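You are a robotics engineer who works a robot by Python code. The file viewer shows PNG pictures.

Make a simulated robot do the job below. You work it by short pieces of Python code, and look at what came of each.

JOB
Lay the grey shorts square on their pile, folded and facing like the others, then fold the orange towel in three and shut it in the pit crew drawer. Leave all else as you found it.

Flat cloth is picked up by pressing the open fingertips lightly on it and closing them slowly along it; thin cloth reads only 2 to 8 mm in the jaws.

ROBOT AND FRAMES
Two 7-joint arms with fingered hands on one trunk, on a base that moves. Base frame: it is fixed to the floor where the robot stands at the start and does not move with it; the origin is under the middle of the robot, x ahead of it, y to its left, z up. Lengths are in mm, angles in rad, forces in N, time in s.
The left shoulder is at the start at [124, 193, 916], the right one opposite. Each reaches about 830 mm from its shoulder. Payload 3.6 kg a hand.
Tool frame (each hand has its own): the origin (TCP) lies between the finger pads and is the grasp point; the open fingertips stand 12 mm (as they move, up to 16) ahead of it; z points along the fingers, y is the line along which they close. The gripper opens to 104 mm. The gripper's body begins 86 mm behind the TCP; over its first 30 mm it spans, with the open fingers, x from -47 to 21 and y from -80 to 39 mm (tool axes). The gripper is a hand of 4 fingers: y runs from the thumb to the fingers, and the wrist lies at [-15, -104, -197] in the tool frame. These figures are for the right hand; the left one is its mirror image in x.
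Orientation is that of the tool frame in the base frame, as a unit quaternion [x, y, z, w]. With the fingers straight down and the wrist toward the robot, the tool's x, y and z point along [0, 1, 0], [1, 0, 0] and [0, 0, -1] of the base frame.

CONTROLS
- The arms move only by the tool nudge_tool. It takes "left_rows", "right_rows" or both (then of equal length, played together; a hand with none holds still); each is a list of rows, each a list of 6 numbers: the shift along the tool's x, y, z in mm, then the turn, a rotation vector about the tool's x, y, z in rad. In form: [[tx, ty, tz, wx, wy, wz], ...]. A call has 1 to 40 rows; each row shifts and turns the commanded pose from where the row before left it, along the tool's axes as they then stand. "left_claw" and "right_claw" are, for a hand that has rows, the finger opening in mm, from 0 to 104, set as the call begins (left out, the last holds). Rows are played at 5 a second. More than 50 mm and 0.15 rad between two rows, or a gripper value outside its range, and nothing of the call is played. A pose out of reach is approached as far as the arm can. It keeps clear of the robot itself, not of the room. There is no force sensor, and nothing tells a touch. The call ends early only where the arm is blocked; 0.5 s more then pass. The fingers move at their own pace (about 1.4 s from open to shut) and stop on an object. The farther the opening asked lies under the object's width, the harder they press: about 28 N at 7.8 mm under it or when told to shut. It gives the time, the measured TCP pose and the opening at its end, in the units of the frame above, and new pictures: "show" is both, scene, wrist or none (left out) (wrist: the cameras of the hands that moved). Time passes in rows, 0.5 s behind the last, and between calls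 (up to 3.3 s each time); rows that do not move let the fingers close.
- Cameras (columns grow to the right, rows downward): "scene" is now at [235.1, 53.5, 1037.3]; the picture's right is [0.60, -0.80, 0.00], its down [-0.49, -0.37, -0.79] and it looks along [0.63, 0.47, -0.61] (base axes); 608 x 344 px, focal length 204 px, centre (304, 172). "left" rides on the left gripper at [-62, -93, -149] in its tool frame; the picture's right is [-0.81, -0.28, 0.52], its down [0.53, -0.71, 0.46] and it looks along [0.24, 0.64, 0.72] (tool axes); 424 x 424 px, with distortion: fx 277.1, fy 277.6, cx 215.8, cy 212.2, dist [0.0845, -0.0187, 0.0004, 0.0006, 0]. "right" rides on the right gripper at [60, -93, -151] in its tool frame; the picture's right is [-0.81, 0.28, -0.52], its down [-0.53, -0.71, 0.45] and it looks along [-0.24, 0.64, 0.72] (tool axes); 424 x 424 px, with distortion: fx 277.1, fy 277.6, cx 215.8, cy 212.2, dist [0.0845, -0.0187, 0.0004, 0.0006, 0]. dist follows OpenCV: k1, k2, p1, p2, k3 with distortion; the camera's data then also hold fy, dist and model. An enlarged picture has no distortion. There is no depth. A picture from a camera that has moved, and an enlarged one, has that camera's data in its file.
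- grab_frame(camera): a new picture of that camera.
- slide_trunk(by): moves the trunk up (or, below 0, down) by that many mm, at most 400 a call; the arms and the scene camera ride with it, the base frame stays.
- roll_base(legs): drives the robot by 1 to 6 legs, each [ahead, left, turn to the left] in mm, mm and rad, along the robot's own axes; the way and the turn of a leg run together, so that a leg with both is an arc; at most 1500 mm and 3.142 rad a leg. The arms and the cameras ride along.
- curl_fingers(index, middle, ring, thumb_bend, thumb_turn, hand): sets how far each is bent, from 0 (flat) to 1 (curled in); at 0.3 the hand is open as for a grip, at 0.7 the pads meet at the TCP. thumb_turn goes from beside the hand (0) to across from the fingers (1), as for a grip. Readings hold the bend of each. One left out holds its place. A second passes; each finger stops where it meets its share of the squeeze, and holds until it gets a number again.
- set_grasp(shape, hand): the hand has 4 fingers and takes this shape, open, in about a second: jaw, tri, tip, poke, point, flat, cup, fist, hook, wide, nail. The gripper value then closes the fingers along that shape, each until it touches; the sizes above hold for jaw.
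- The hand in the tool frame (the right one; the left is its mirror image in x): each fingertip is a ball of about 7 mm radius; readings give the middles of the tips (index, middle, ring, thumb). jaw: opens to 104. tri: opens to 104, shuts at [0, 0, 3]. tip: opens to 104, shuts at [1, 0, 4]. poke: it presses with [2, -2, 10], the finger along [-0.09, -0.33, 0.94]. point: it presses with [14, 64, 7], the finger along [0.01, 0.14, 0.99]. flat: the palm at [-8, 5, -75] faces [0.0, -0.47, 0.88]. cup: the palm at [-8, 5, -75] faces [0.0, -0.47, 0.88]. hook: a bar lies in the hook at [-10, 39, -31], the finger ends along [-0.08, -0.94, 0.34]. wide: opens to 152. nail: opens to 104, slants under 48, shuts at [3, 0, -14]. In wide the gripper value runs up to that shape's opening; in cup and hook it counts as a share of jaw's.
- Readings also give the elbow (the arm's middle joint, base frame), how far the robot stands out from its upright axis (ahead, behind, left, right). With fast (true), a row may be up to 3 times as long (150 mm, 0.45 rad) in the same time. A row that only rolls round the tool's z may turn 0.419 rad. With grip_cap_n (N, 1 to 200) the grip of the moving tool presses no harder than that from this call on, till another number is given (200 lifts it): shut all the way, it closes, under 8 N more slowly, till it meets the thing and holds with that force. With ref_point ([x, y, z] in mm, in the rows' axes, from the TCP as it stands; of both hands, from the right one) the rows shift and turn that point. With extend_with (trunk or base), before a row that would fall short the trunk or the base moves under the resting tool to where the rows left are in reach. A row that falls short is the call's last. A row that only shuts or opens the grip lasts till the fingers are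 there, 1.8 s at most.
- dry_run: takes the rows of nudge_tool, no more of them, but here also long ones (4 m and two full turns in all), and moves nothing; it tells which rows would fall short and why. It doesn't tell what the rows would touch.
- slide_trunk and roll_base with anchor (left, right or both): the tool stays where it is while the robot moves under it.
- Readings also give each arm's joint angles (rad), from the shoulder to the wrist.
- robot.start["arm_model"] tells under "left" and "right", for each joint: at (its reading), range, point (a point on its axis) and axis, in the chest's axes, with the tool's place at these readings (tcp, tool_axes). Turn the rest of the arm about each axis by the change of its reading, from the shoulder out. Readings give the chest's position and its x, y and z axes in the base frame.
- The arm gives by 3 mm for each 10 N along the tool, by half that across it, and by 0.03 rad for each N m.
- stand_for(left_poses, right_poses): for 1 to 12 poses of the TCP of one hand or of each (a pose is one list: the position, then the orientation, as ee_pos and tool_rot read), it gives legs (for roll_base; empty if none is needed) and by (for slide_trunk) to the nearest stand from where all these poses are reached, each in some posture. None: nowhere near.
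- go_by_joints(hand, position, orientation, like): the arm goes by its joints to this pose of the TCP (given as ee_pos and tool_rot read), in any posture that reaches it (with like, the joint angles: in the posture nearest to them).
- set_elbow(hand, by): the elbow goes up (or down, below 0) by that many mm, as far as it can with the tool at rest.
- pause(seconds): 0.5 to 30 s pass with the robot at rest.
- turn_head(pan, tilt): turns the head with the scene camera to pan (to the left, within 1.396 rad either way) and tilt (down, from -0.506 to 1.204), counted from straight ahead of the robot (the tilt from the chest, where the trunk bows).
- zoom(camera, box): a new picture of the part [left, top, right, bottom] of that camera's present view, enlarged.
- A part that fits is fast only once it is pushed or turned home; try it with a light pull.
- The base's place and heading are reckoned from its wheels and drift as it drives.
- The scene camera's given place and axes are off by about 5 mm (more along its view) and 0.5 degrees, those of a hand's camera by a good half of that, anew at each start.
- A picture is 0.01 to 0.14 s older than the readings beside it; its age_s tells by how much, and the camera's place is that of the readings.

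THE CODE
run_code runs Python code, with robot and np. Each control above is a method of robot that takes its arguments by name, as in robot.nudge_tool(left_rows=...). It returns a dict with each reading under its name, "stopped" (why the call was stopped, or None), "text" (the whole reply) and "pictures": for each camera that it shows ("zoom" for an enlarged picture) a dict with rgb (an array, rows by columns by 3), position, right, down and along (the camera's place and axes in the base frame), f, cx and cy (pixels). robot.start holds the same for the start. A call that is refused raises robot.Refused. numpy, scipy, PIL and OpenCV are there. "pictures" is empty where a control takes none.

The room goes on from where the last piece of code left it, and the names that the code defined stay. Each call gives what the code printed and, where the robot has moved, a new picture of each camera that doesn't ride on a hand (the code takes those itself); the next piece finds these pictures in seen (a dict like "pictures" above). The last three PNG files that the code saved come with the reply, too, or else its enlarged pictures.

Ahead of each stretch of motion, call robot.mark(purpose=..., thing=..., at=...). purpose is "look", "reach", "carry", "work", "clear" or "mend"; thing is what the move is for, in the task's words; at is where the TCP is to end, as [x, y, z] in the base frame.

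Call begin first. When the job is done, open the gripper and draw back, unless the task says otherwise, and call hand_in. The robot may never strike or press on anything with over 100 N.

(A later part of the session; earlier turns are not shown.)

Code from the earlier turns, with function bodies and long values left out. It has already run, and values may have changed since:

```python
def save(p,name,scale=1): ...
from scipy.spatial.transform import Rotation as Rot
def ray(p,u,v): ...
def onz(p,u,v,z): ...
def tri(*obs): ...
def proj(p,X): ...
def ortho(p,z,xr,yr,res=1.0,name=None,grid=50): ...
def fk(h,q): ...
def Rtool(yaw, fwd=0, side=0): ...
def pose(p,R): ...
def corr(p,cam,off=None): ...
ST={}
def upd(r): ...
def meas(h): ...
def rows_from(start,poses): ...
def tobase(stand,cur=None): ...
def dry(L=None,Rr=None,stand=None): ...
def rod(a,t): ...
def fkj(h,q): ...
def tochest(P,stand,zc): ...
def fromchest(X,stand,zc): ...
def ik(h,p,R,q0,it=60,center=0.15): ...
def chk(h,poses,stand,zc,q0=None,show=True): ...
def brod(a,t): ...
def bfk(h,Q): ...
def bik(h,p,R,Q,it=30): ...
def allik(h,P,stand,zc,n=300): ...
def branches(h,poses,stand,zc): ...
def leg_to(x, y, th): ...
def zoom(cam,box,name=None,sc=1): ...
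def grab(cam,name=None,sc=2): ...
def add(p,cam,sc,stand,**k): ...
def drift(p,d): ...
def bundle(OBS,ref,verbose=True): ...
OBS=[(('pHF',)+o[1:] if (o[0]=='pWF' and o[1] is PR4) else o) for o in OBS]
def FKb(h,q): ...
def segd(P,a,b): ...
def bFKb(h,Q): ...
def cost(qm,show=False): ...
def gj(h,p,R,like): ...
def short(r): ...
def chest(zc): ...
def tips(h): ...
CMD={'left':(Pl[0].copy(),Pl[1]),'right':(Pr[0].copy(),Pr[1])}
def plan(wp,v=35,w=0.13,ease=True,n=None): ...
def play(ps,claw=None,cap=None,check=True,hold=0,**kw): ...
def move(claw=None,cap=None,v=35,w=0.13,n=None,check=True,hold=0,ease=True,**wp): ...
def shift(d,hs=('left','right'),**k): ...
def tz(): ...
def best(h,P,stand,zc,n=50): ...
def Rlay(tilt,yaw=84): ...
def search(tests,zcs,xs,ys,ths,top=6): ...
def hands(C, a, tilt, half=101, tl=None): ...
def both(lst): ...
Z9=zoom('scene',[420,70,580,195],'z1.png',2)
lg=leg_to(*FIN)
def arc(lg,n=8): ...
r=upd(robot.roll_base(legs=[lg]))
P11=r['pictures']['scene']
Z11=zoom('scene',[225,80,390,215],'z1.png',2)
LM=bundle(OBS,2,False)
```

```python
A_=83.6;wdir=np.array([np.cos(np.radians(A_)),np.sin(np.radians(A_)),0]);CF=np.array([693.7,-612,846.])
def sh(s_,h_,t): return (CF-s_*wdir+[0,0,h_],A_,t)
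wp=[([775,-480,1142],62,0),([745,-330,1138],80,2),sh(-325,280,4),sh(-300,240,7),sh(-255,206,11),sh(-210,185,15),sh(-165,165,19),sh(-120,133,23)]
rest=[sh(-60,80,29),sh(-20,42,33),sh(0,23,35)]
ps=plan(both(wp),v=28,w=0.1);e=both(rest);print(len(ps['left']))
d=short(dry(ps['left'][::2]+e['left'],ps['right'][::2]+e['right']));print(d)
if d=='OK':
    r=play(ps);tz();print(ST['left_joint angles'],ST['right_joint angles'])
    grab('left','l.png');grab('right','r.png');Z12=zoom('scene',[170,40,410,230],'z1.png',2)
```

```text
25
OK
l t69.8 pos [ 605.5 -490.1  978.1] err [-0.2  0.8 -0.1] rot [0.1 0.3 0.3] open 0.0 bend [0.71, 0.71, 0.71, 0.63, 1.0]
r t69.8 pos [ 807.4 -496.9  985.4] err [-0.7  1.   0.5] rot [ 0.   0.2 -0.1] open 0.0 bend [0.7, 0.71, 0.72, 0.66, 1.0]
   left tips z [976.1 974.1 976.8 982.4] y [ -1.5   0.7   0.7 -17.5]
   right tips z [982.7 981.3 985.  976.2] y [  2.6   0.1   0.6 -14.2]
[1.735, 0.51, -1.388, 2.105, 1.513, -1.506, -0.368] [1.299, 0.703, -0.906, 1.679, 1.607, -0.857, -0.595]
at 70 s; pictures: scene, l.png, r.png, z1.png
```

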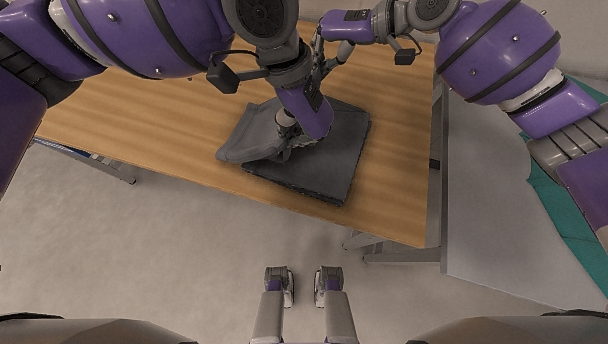

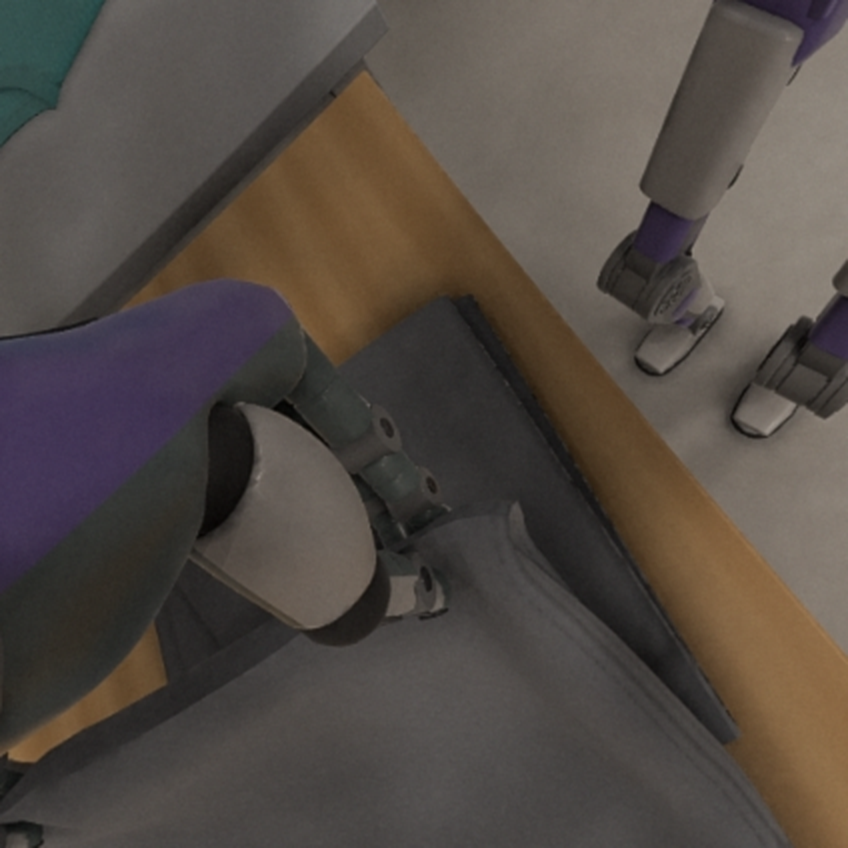

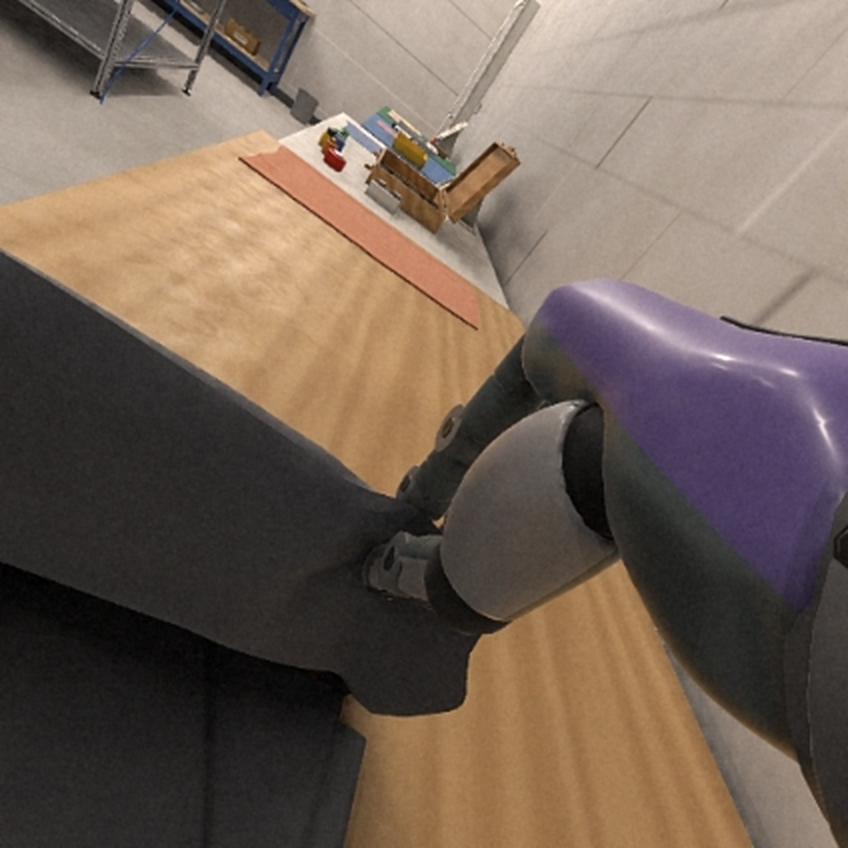

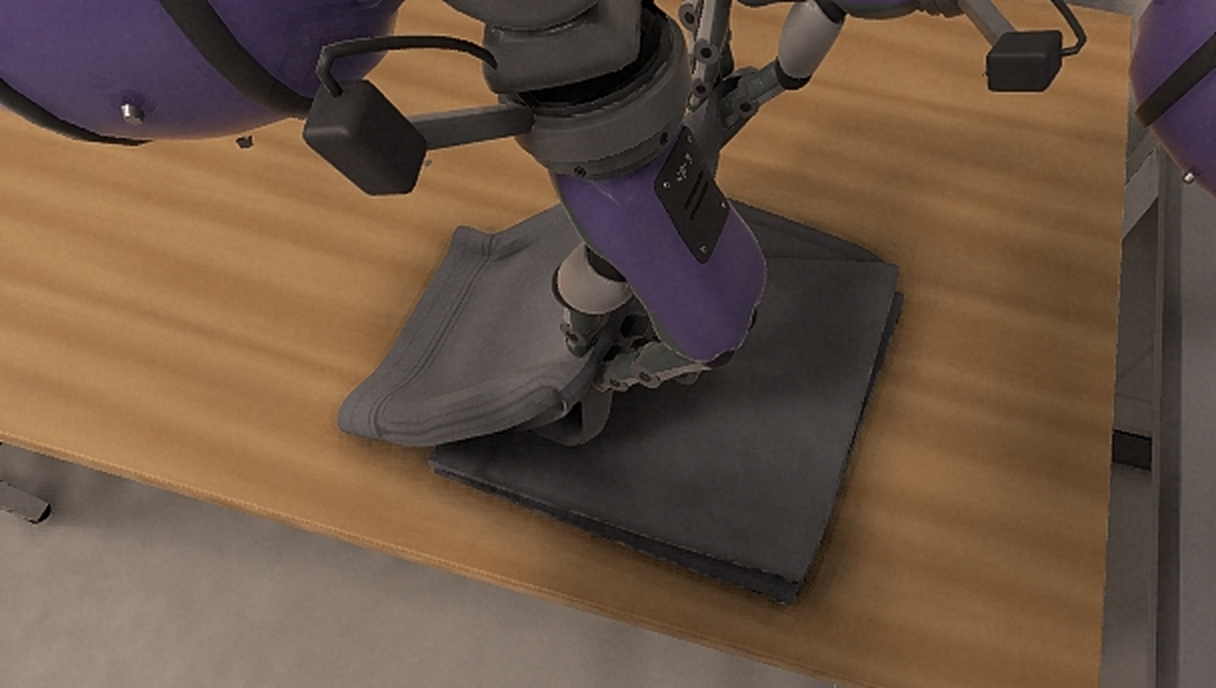

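```python
r=move(**both([sh(-60,90,29),sh(-22,50,33),sh(-2,24,35)]),v=22,w=0.1);tz()
PL12=grab('left','l.png');PR12=grab('right','r.png');Z12=zoom('scene',[170,40,410,230],'z1.png',2)
```

```text
l t72.4 pos [ 592.1 -607.3  867.5] err [-0.4  0.5  0.2] rot [-0.1 -0.1 -0. ] open 0.0 bend [0.71, 0.71, 0.72, 0.63, 1.0]
r t72.4 pos [ 794.  -615.6  877.7] err [-0.8  0.9  0.7] rot [ 0.1  0.1 -0.1] open 0.0 bend [0.7, 0.71, 0.72, 0.66, 1.0]
   left tips z [866.  863.8 867.1 875.3] y [ -1.5   0.7   0.9 -17.5]
   right tips z [875.9 874.8 877.5 866.3] y [  2.6   0.5   0.6 -14.2]
at 73 s; pictures: scene, l.png, r.png, z1.png
```

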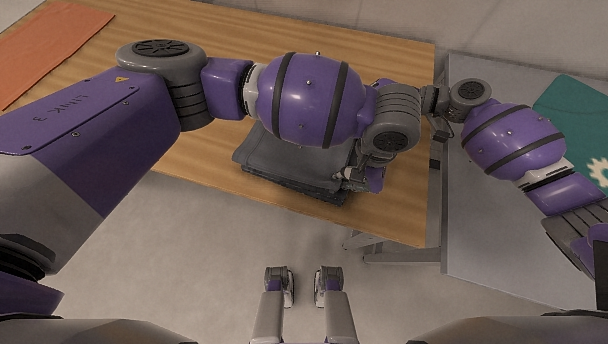

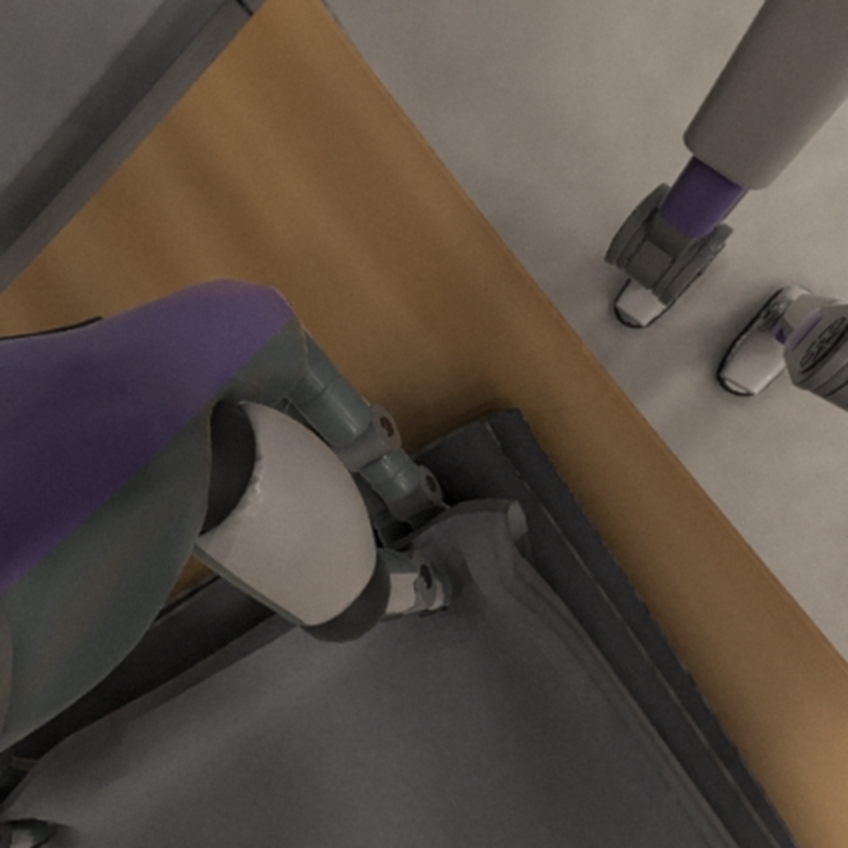

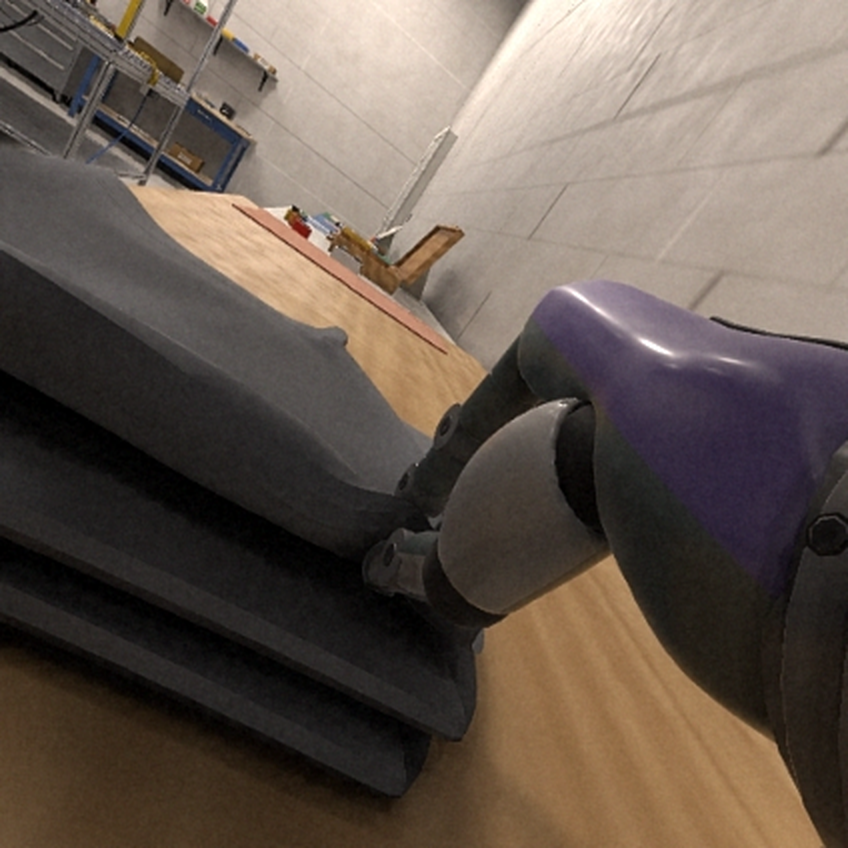

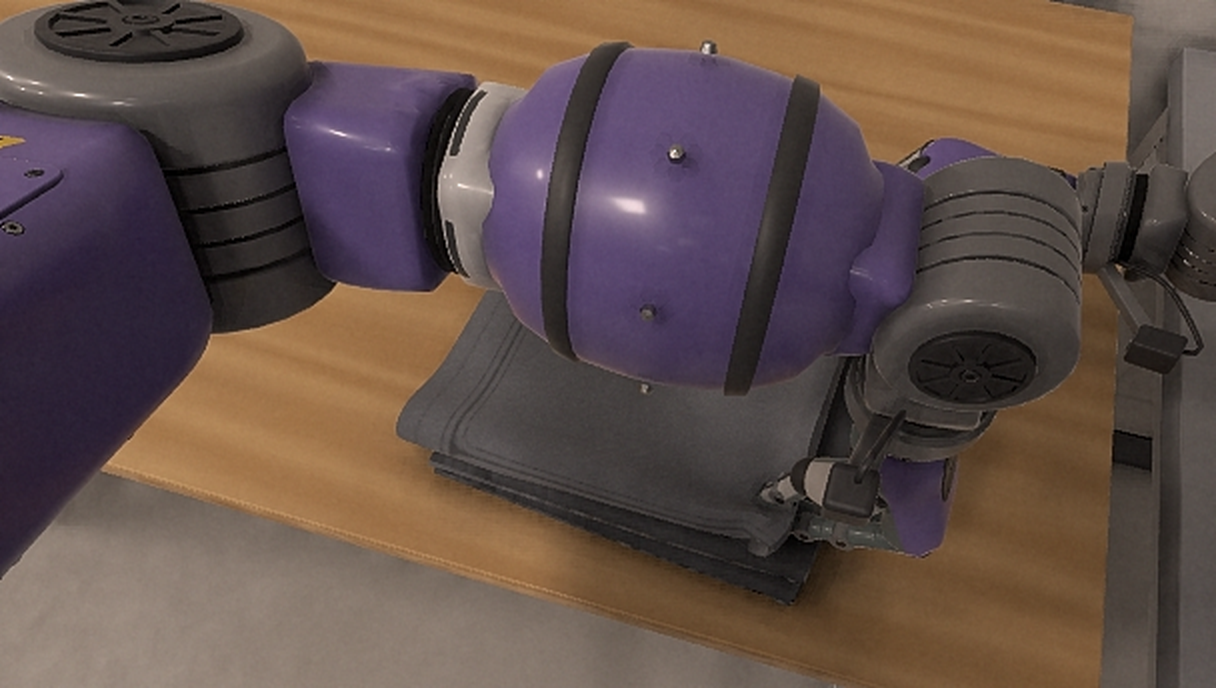

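```python
cs=corr(Z12,'scene');cl=corr(PL12,'left');cr_=corr(PR12,'right')
print('ridge end',tri((cl,518/2,510/2),(cs,762/2,553/2)))
print('pile corner check',tri((cl,488/2,420/2),(cs,800/2,583/2)),LM['pFN'])
for z in(855,865,875):print('waist near',onz(cs,398/2,433/2,z),'mid',onz(cs,600/2,503/2,z),onz(cl,700/2,800/2,z))
ortho(cs,862,(520,950),(-720,-300),0.5,'o1.png');ortho(cl,866,(520,850),(-720,-400),0.4,'o2.png');0
```

```text
ridge end (array([ 566.839, -593.887,  855.67 ]), [0.7, 0.7])
pile corner check (array([ 557.121, -623.581,  844.56 ]), [1.8, 1.8]) [ 556.552 -621.201  849.132]
waist near [ 590.04  -332.836  855.   ] mid [ 574.872 -482.666  855.   ] [ 577.918 -493.974  855.   ]
waist near [ 586.053 -337.959  865.   ] mid [ 571.219 -484.491  865.   ] [ 575.229 -500.047  865.   ]
waist near [ 582.066 -343.081  875.   ] mid [ 567.566 -486.316  875.   ] [ 572.54  -506.119  875.   ]
at 73 s; pictures: o1.png, o2.png
```

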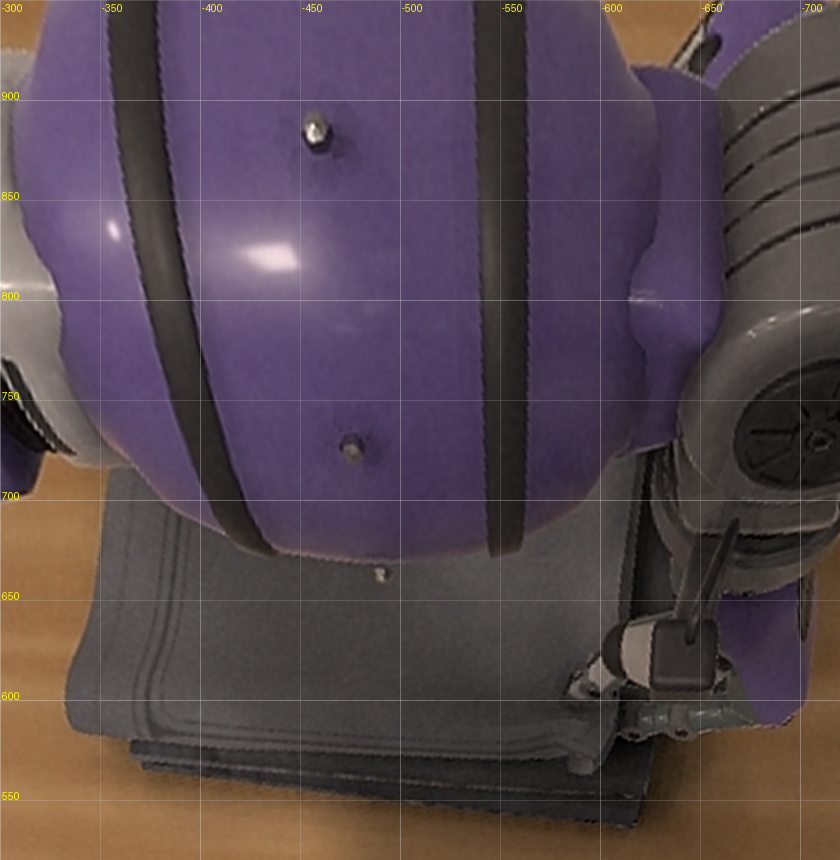

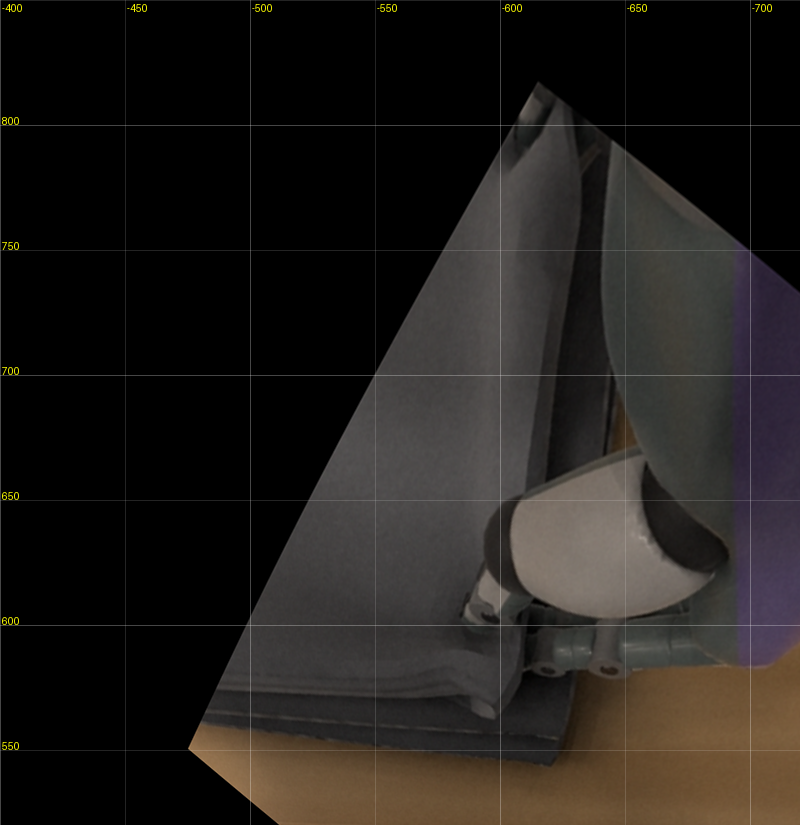

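```python
r=shift([-10,-17,-1],v=10,n=3)
Z12=zoom('scene',[170,40,410,230]);ortho(corr(Z12,'scene'),862,(520,750),(-720,-300),0.5,'o1.png')
PL12=grab('left');ortho(corr(PL12,'left'),866,(520,850),(-720,-400),0.4,'o2.png');0
```

```text
l t73.5 pos [ 582.2 -624.   866.7] err [-0.3  0.8  0.4] rot [-0.   0.1  0.1] open 0.0 bend [0.71, 0.71, 0.72, 0.63, 1.0]
r t73.5 pos [ 784.2 -633.3  877.3] err [-0.6  0.2  1.3] rot [-0.1  0.  -0.1] open 0.0 bend [0.7, 0.71, 0.72, 0.66, 1.0]
at 74 s; pictures: scene, o1.png, o2.png
```

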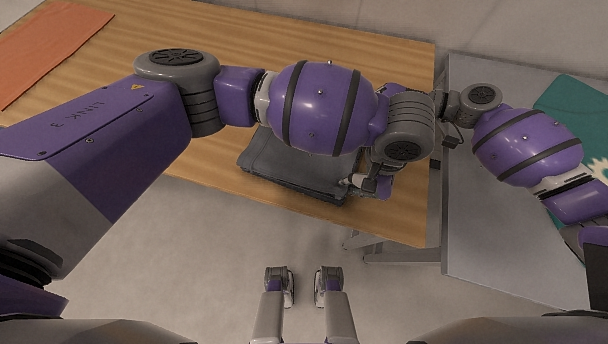

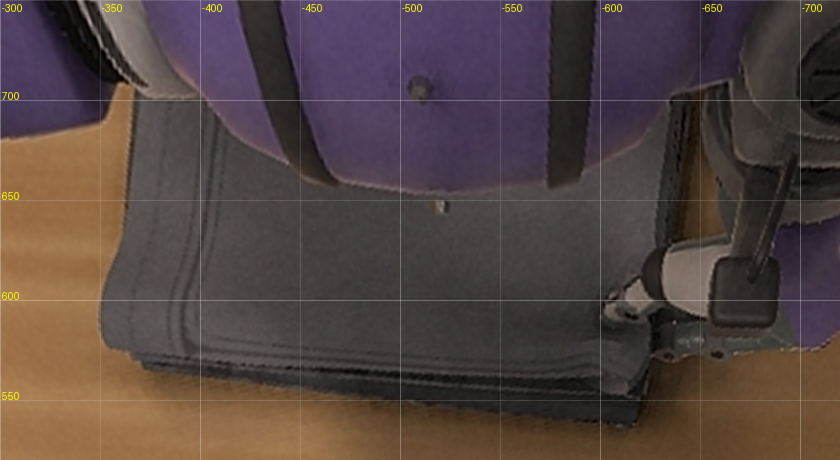

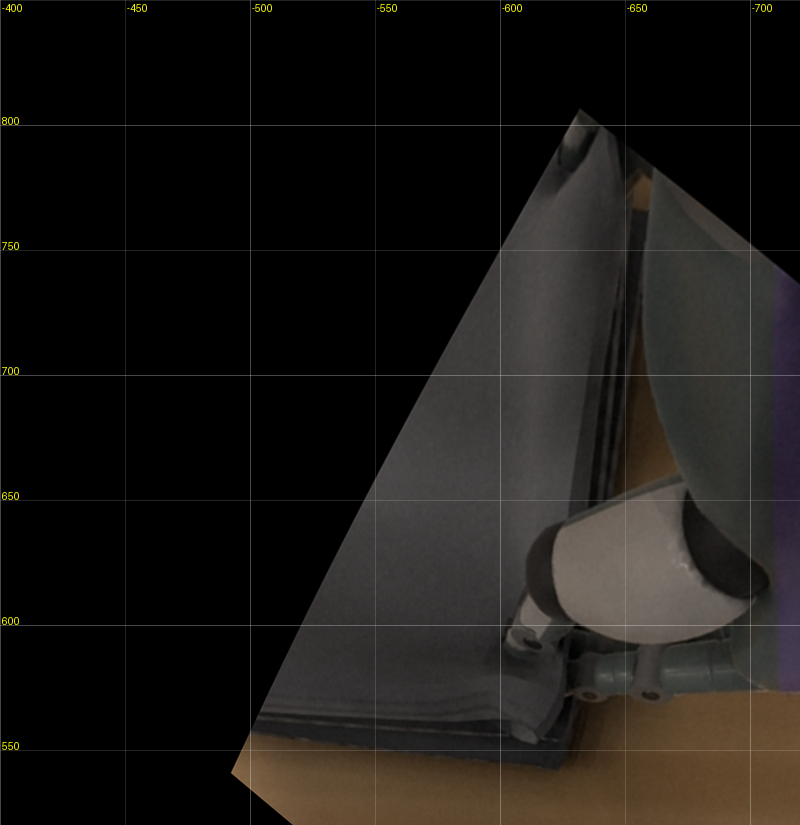

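```python
robot.mark(purpose='clear',thing='grey shorts',at=[680,-680,940])
base={h:CMD[h] for h in CMD}
ps={h:[(base[h][0]-wdir*a+[0,0,b],base[h][1]) for a,b in((0,1),(1,3),(3,5),(10,8),(25,16),(40,35),(48,60),(50,72))] for h in CMD}
r=play(ps,claw={'left':40,'right':40});tz()
PL13=grab('left','l.png');PR13=grab('right','r.png');Z13=zoom('scene',[170,40,410,230],'z1.png',2)
```

```text
l t75.5 pos [ 575.9 -674.6  939.2] err [-1.1 -0.1  0.9] rot [-0.1 -0.1 -0. ] open 40.8 bend [0.55, 0.55, 0.55, 0.54, 1.0]
r t75.5 pos [ 779.1 -683.3  948.5] err [-0.2 -0.1  0.5] rot [-0.1  0.1 -0.1] open 40.2 bend [0.55, 0.54, 0.55, 0.55, 1.0]
   left tips z [920.4 920.  923.2 951.9] y [ 27.8  27.2  27.6 -27.7]
   right tips z [960.9 961.2 964.9 930. ] y [ 27.1  27.5  27.8 -28.2]
at 76 s; pictures: scene, l.png, r.png, z1.png
```

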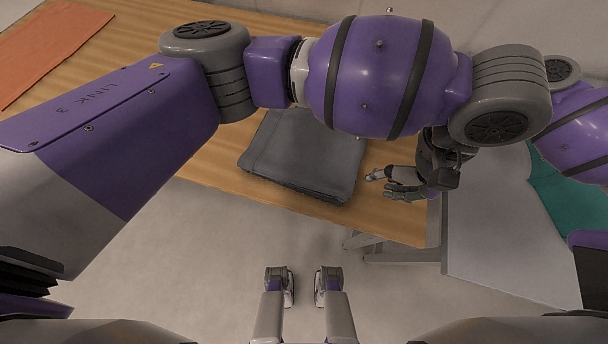

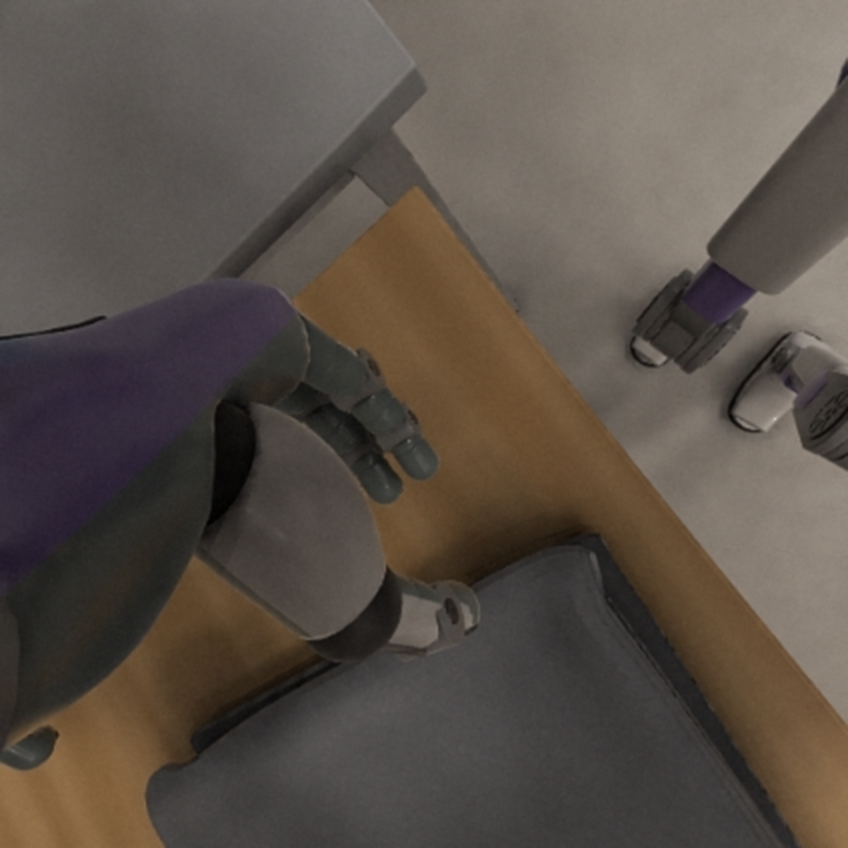

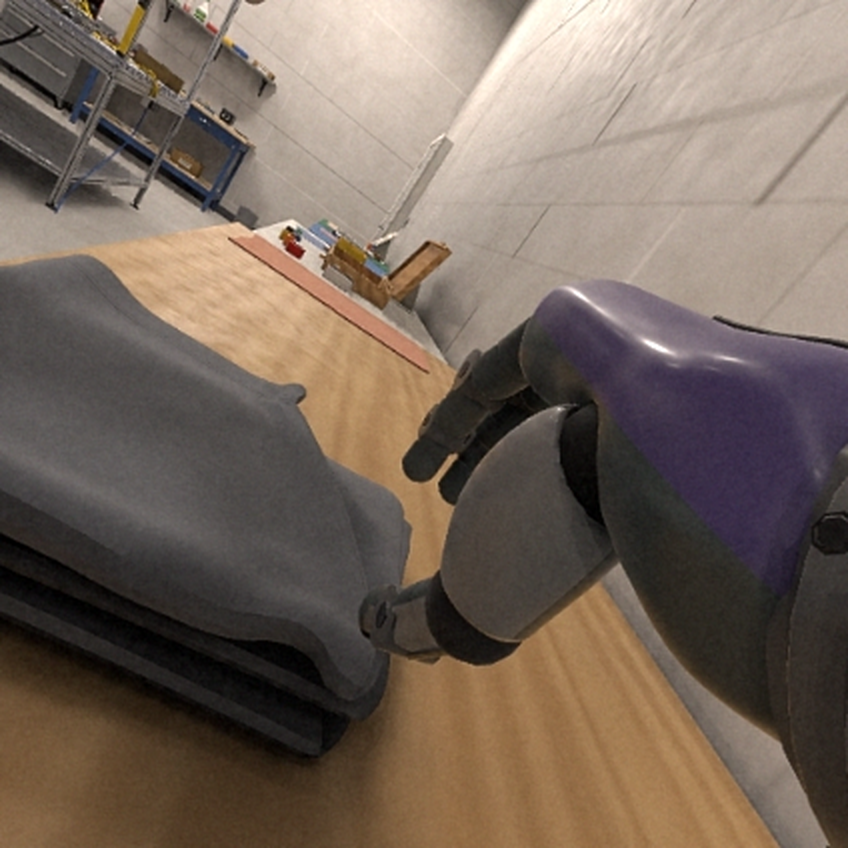

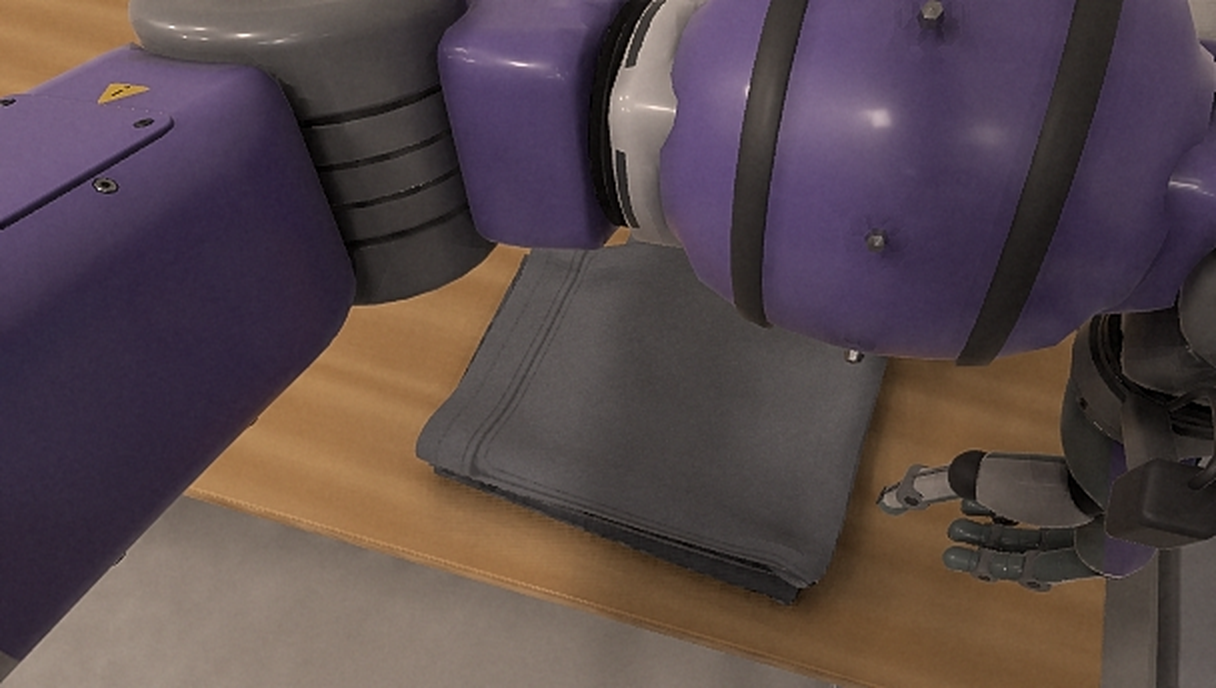

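```python
def rel(a,l,z,yaw=0,tilt=0,st=None):
    st=st or ST['robot x, y, heading'];Rb=Rot.from_euler('z',st[2]).as_matrix()
    return (Rb@np.array([a,l,0.])+[st[0],st[1],z],Rb@Rlay(tilt,yaw))
for h in CMD:
    c=ST['robot x, y, heading'];print(h,Rot.from_euler('z',-c[2]).apply(CMD[h][0]-[c[0],c[1],0]))
robot.mark(purpose='reach',thing='orange towel',at=[1085,510,840])
r=move(left=[rel(380,-60,990,-90,-22),rel(500,50,1020,-45,-8),rel(610,105,1030,0,0)],right=[rel(520,-200,1000,55,25),rel(570,-160,1020,28,12),rel(610,-105,1030,0,0)],v=42,w=0.14,claw={'left':44,'right':44})
print(ST['left_joint angles'],ST['right_joint angles'])
Z14=zoom('scene',[215,75,400,220],'z1.png',2)
ortho(corr(Z14,'scene'),856,(520,950),(-720,-300),0.5,'o1.png');0
```

```text
left [ 272.37  -145.901  938.295]
right [ 465.933 -205.326  948.046]
l t79.4 pos [ 839.6 -346.2 1029.8] err [-0.8  0.3 -0.2] rot [-0.2 -0.  -0.2] open 43.8 bend [0.53, 0.53, 0.53, 0.53, 1.0]
r t79.4 pos [ 893.3 -548.7 1029.9] err [-0.1  1.  -0.1] rot [-0.1  0.1  0.1] open 43.4 bend [0.53, 0.53, 0.53, 0.54, 1.0]
[1.684, 0.56, -1.134, 1.637, 0.806, -1.475, 0.932] [1.576, 0.508, -0.965, 1.634, 0.709, -1.559, 0.843]
at 79 s; pictures: scene, z1.png, o1.png
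```

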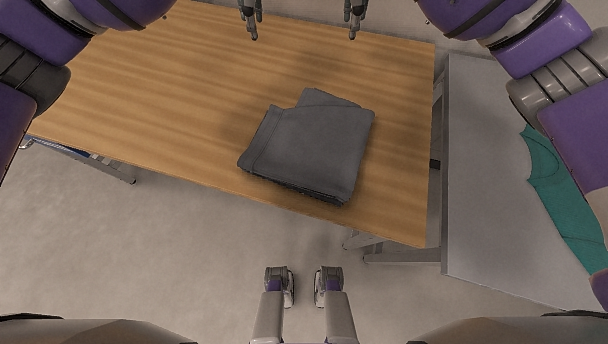

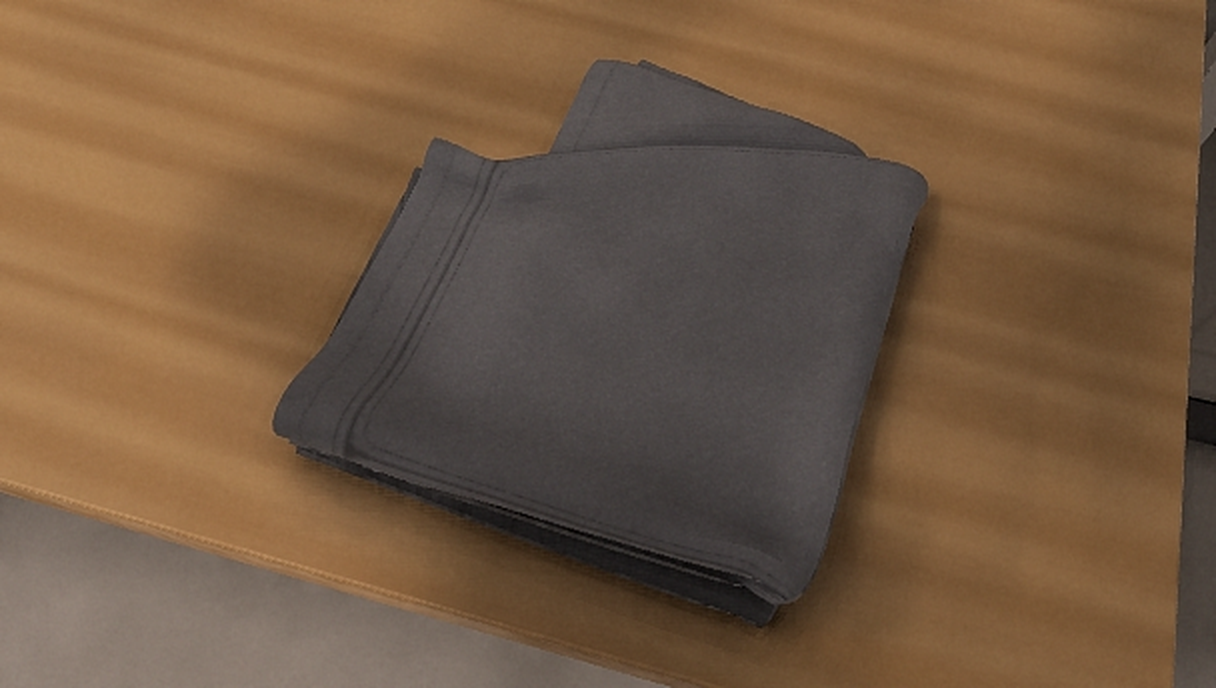

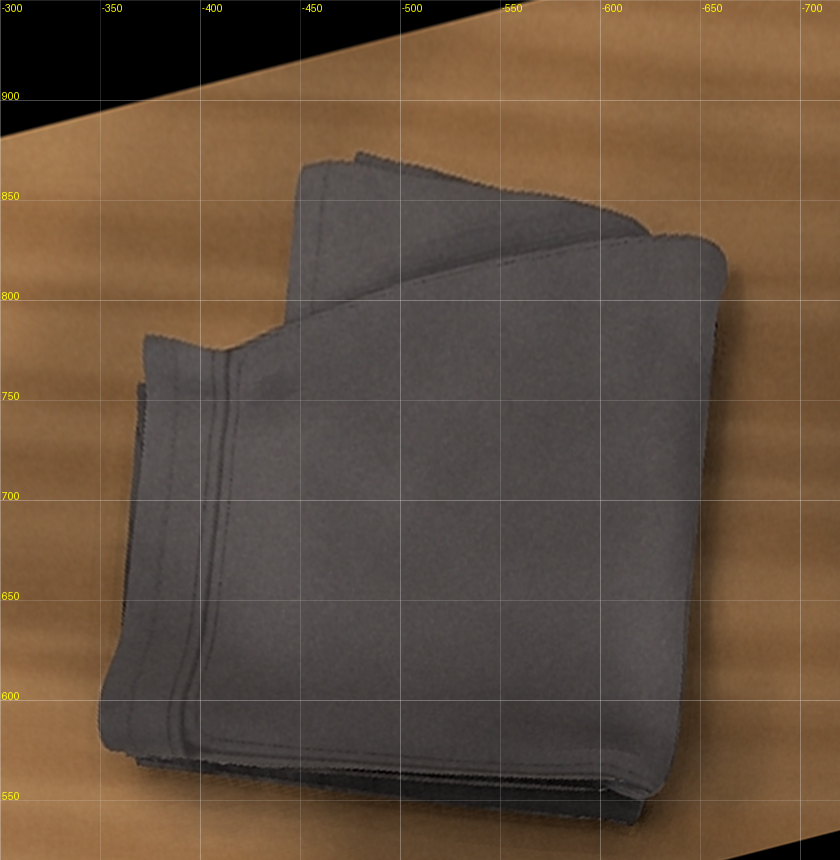

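```python
lg=leg_to(372,500,-0.09);print(lg);print(arc(lg))
r=upd(robot.roll_base(legs=[lg]));print(r['stopped'],r['time'],r['robot x, y, heading'])
for h in CMD:print(h,meas(h)[0],ST[h+'_joint angles']);CMD[h]=meas(h)
P15=r['pictures']['scene'];STAND=ST['robot x, y, heading']
Z15=zoom('scene',[170,20,440,250],'z1.png',2);PL15=grab('left','l.png');PR15=grab('right','r.png')
```

```text
[186.8125252885812, 1095.8167944446907, -0.345]
[[ 267.633 -463.347    0.212]
 [ 264.652 -324.437    0.169]
 [ 267.662 -185.527    0.126]
 [ 276.658  -46.876    0.083]
 [ 291.623   91.259    0.039]
 [ 312.53   228.619   -0.004]
 [ 339.339  364.951   -0.047]
 [ 372.     500.      -0.09 ]]
None 89.3 [374.4, 495.4, -0.096]
left [ 993.   540.7 1029.2] [1.684, 0.559, -1.134, 1.635, 0.806, -1.475, 0.932]
right [ 972.8  332.1 1029.7] [1.574, 0.51, -0.965, 1.637, 0.709, -1.559, 0.845]
at 89 s; pictures: scene, z1.png, l.png, r.png
```

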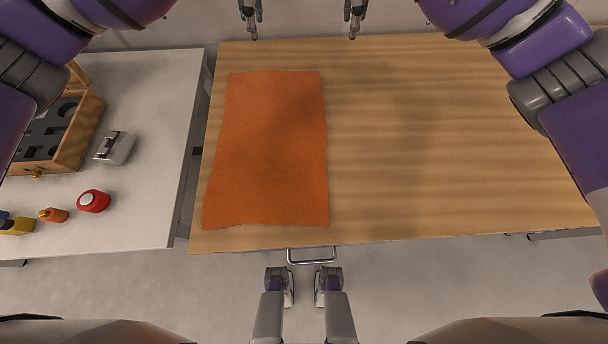

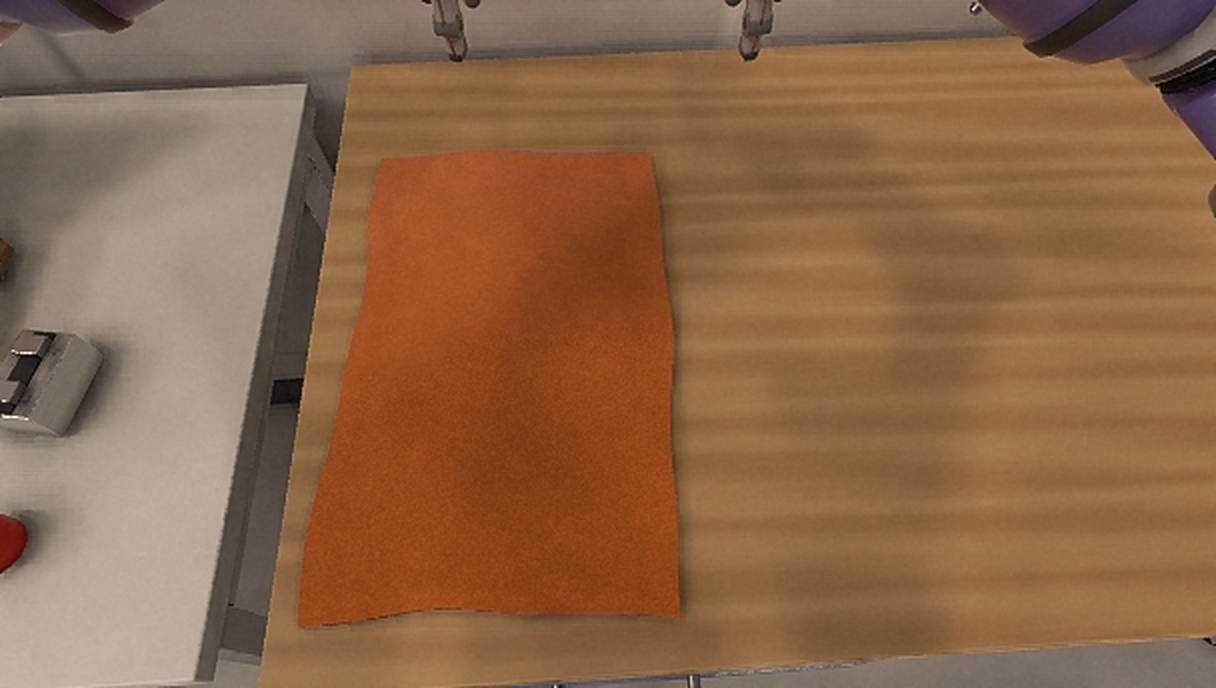

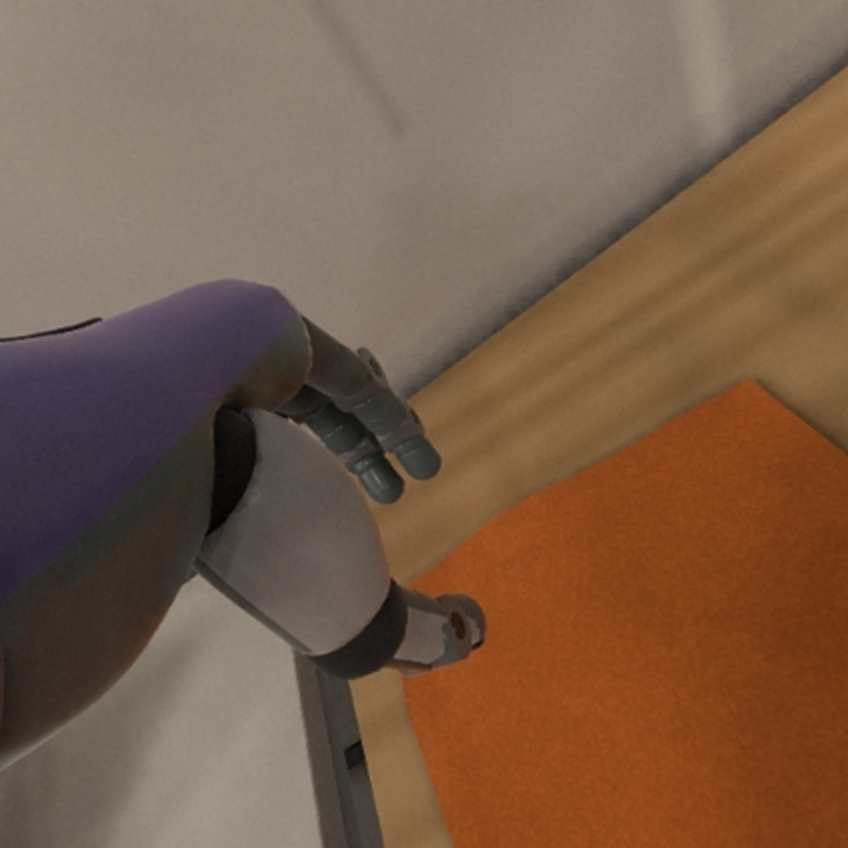

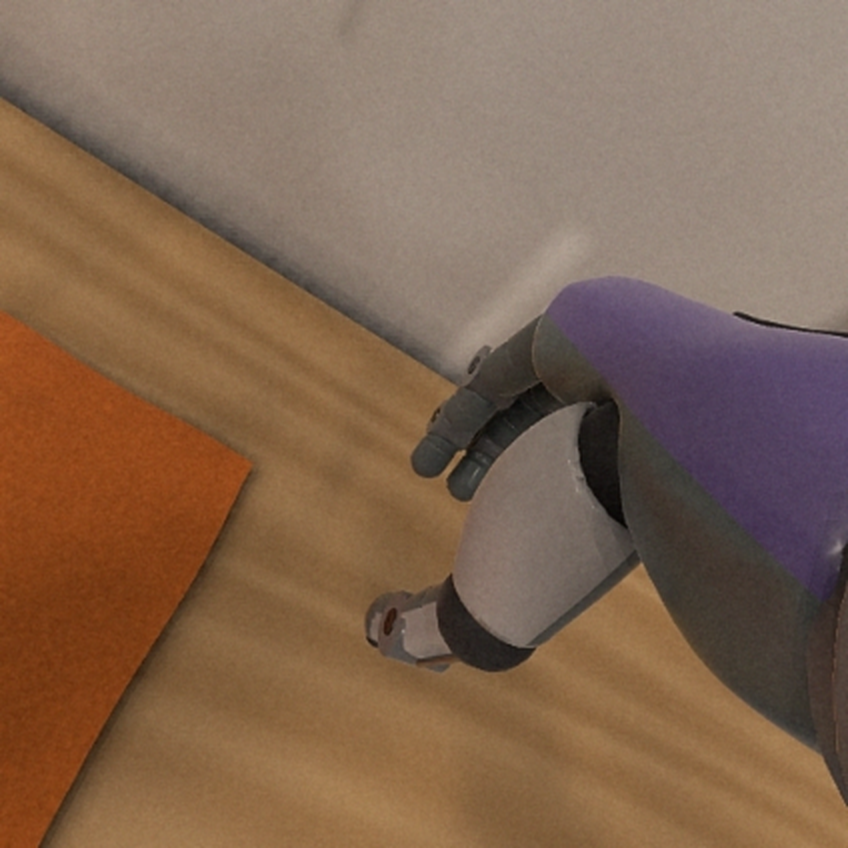

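```python
add(Z15,'scene',2,3,tFL=(382,158),tFR=(651,152),tNR=(680,616),tNL=(299,625))
add(PL15,'left',2,3,tFR=(753,379));add(PR15,'right',2,3,tFR=(252,464))
LM=bundle(OBS,3,False)
for k in('tFL','tFR','tNR','tNL','dBR'):print(k,LM[k].round(1))
ortho(corr(Z15,'scene'),826,(520,1200),(300,800),0.75,'o1.png')
Z16=zoom('scene',[270,230,350,275],'z1.png',2)
```

```text
scene [0.324 2.26  4.86 ] [-0.362  0.082  0.282]
left [-3.169  0.33   0.685] [ 0.168 -0.134  0.073]
right [-0.149 -0.581 -3.062] [0.272 0.07  0.184]
drift 0 [-6.979 -2.982  0.01 ]
drift 1 [-9.235 -5.294  0.014]
drift 2 [-0.934  0.419  0.004]
rms 1.0306173362753945
tFL [1104.3  669.7  826.7]
tFR [1080.5  376.5  826.4]
tNR [582.7 417.6 823.5]
tNL [605.2 710.7 826.5]
dBR [542.2 244.4 681.5]
at 89 s; pictures: o1.png, z1.png
```

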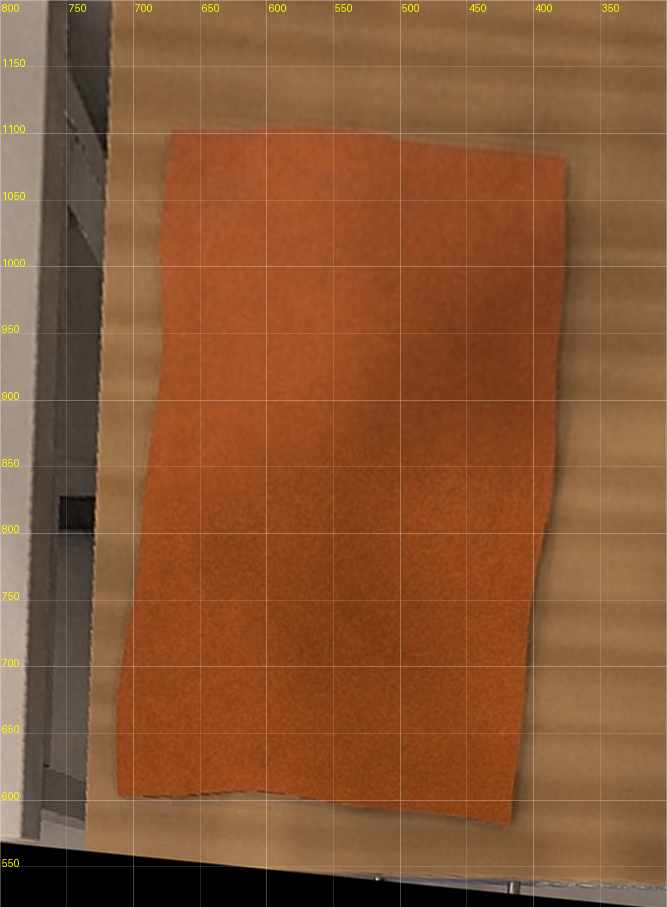

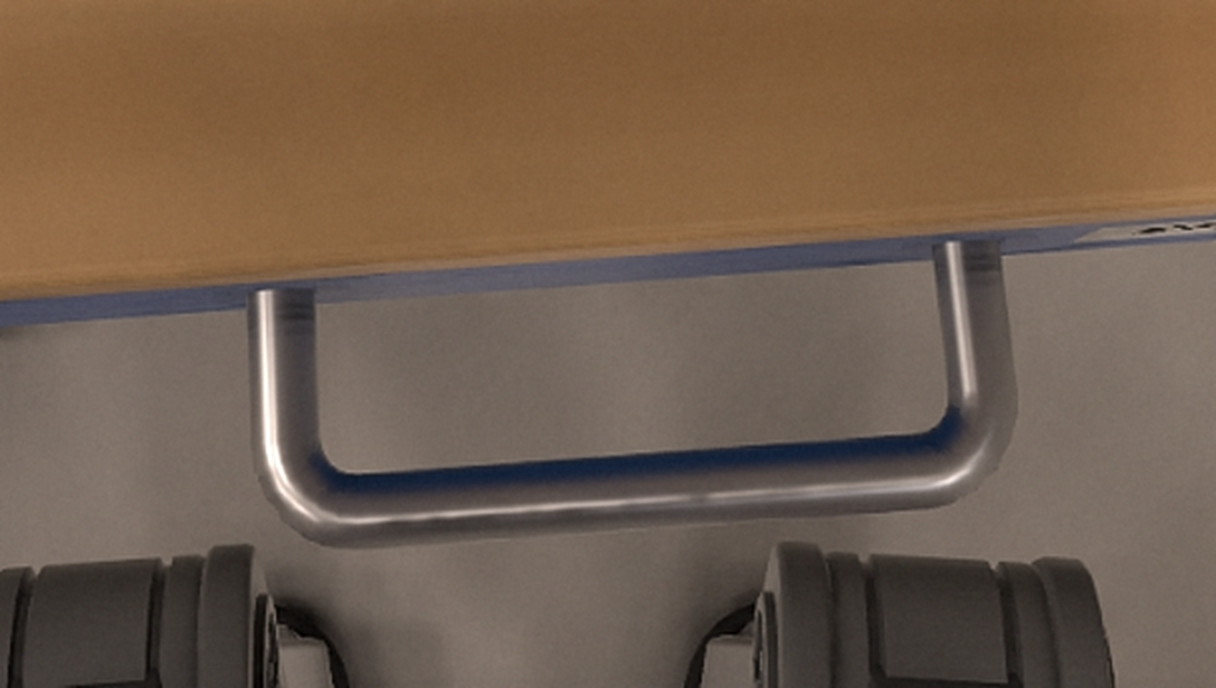

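```python
robot.mark(purpose='reach',thing='orange towel, far edge',at=[1072,525,835])
r=upd(robot.slide_trunk(by=-85));print(r['stopped'],r['chest position']);ZC=r['chest position'][2]
for h in CMD:CMD[h]=meas(h)
TA=-4.7;U=np.array([np.cos(np.radians(TA)),np.sin(np.radians(TA)),0]);V=np.array([-U[1],U[0],0]);O=np.array([596,564,822.])
def tw(u,z,t,half=107,du=(0,0)):
    R=Rlay(t,TA);return (O+(u+du[0])*U+half*V+[0,0,z],R),(O+(u+du[1])*U-half*V+[0,0,z],R)
def tws(lst):
    hs=[tw(*a) for a in lst];return dict(left=[h[0] for h in hs],right=[h[1] for h in hs])
print([(np.array([1102.5,632,822])-O)@U,(np.array([1085,416,822])-O)@U])
fold1=[(470,40,3),(430,85,10),(350,105,19),(275,72,27),(238,26,32)]
g=tws([(474,55,1),(478,12,1)]);e=tws(fold1)
d=short(dry(g['left']+e['left'],g['right']+e['right']));print(d)
if d=='OK':
    r=move(**g,v=25,claw={'left':35,'right':35});tz()
    grab('left','l.png');grab('right','r.png')
```

```text
None [436.1, 490.8, 1141.9]
[np.float64(499.2250178364928), np.float64(499.482581431266)]
OK
l t93.2 pos [1080.8  632.7  834.7] err [-0.4  1.2  0.7] rot [ 0.4  0.2 -0.1] open 34.2 bend [0.56, 0.57, 0.56, 0.56, 1.0]
r t93.2 pos [1063.8  417.6  834.7] err [ 0.2 -0.6  0.7] rot [-0.2 -0.  -0.2] open 35.0 bend [0.56, 0.57, 0.56, 0.57, 1.0]
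   left tips z [832.  830.8 835.5 831.6] y [ 24.   23.8  26.  -24.9]
   right tips z [831.1 831.  835.  831.7] y [ 24.9  24.4  25.5 -24.7]
at 93 s; pictures: scene, l.png, r.png
```

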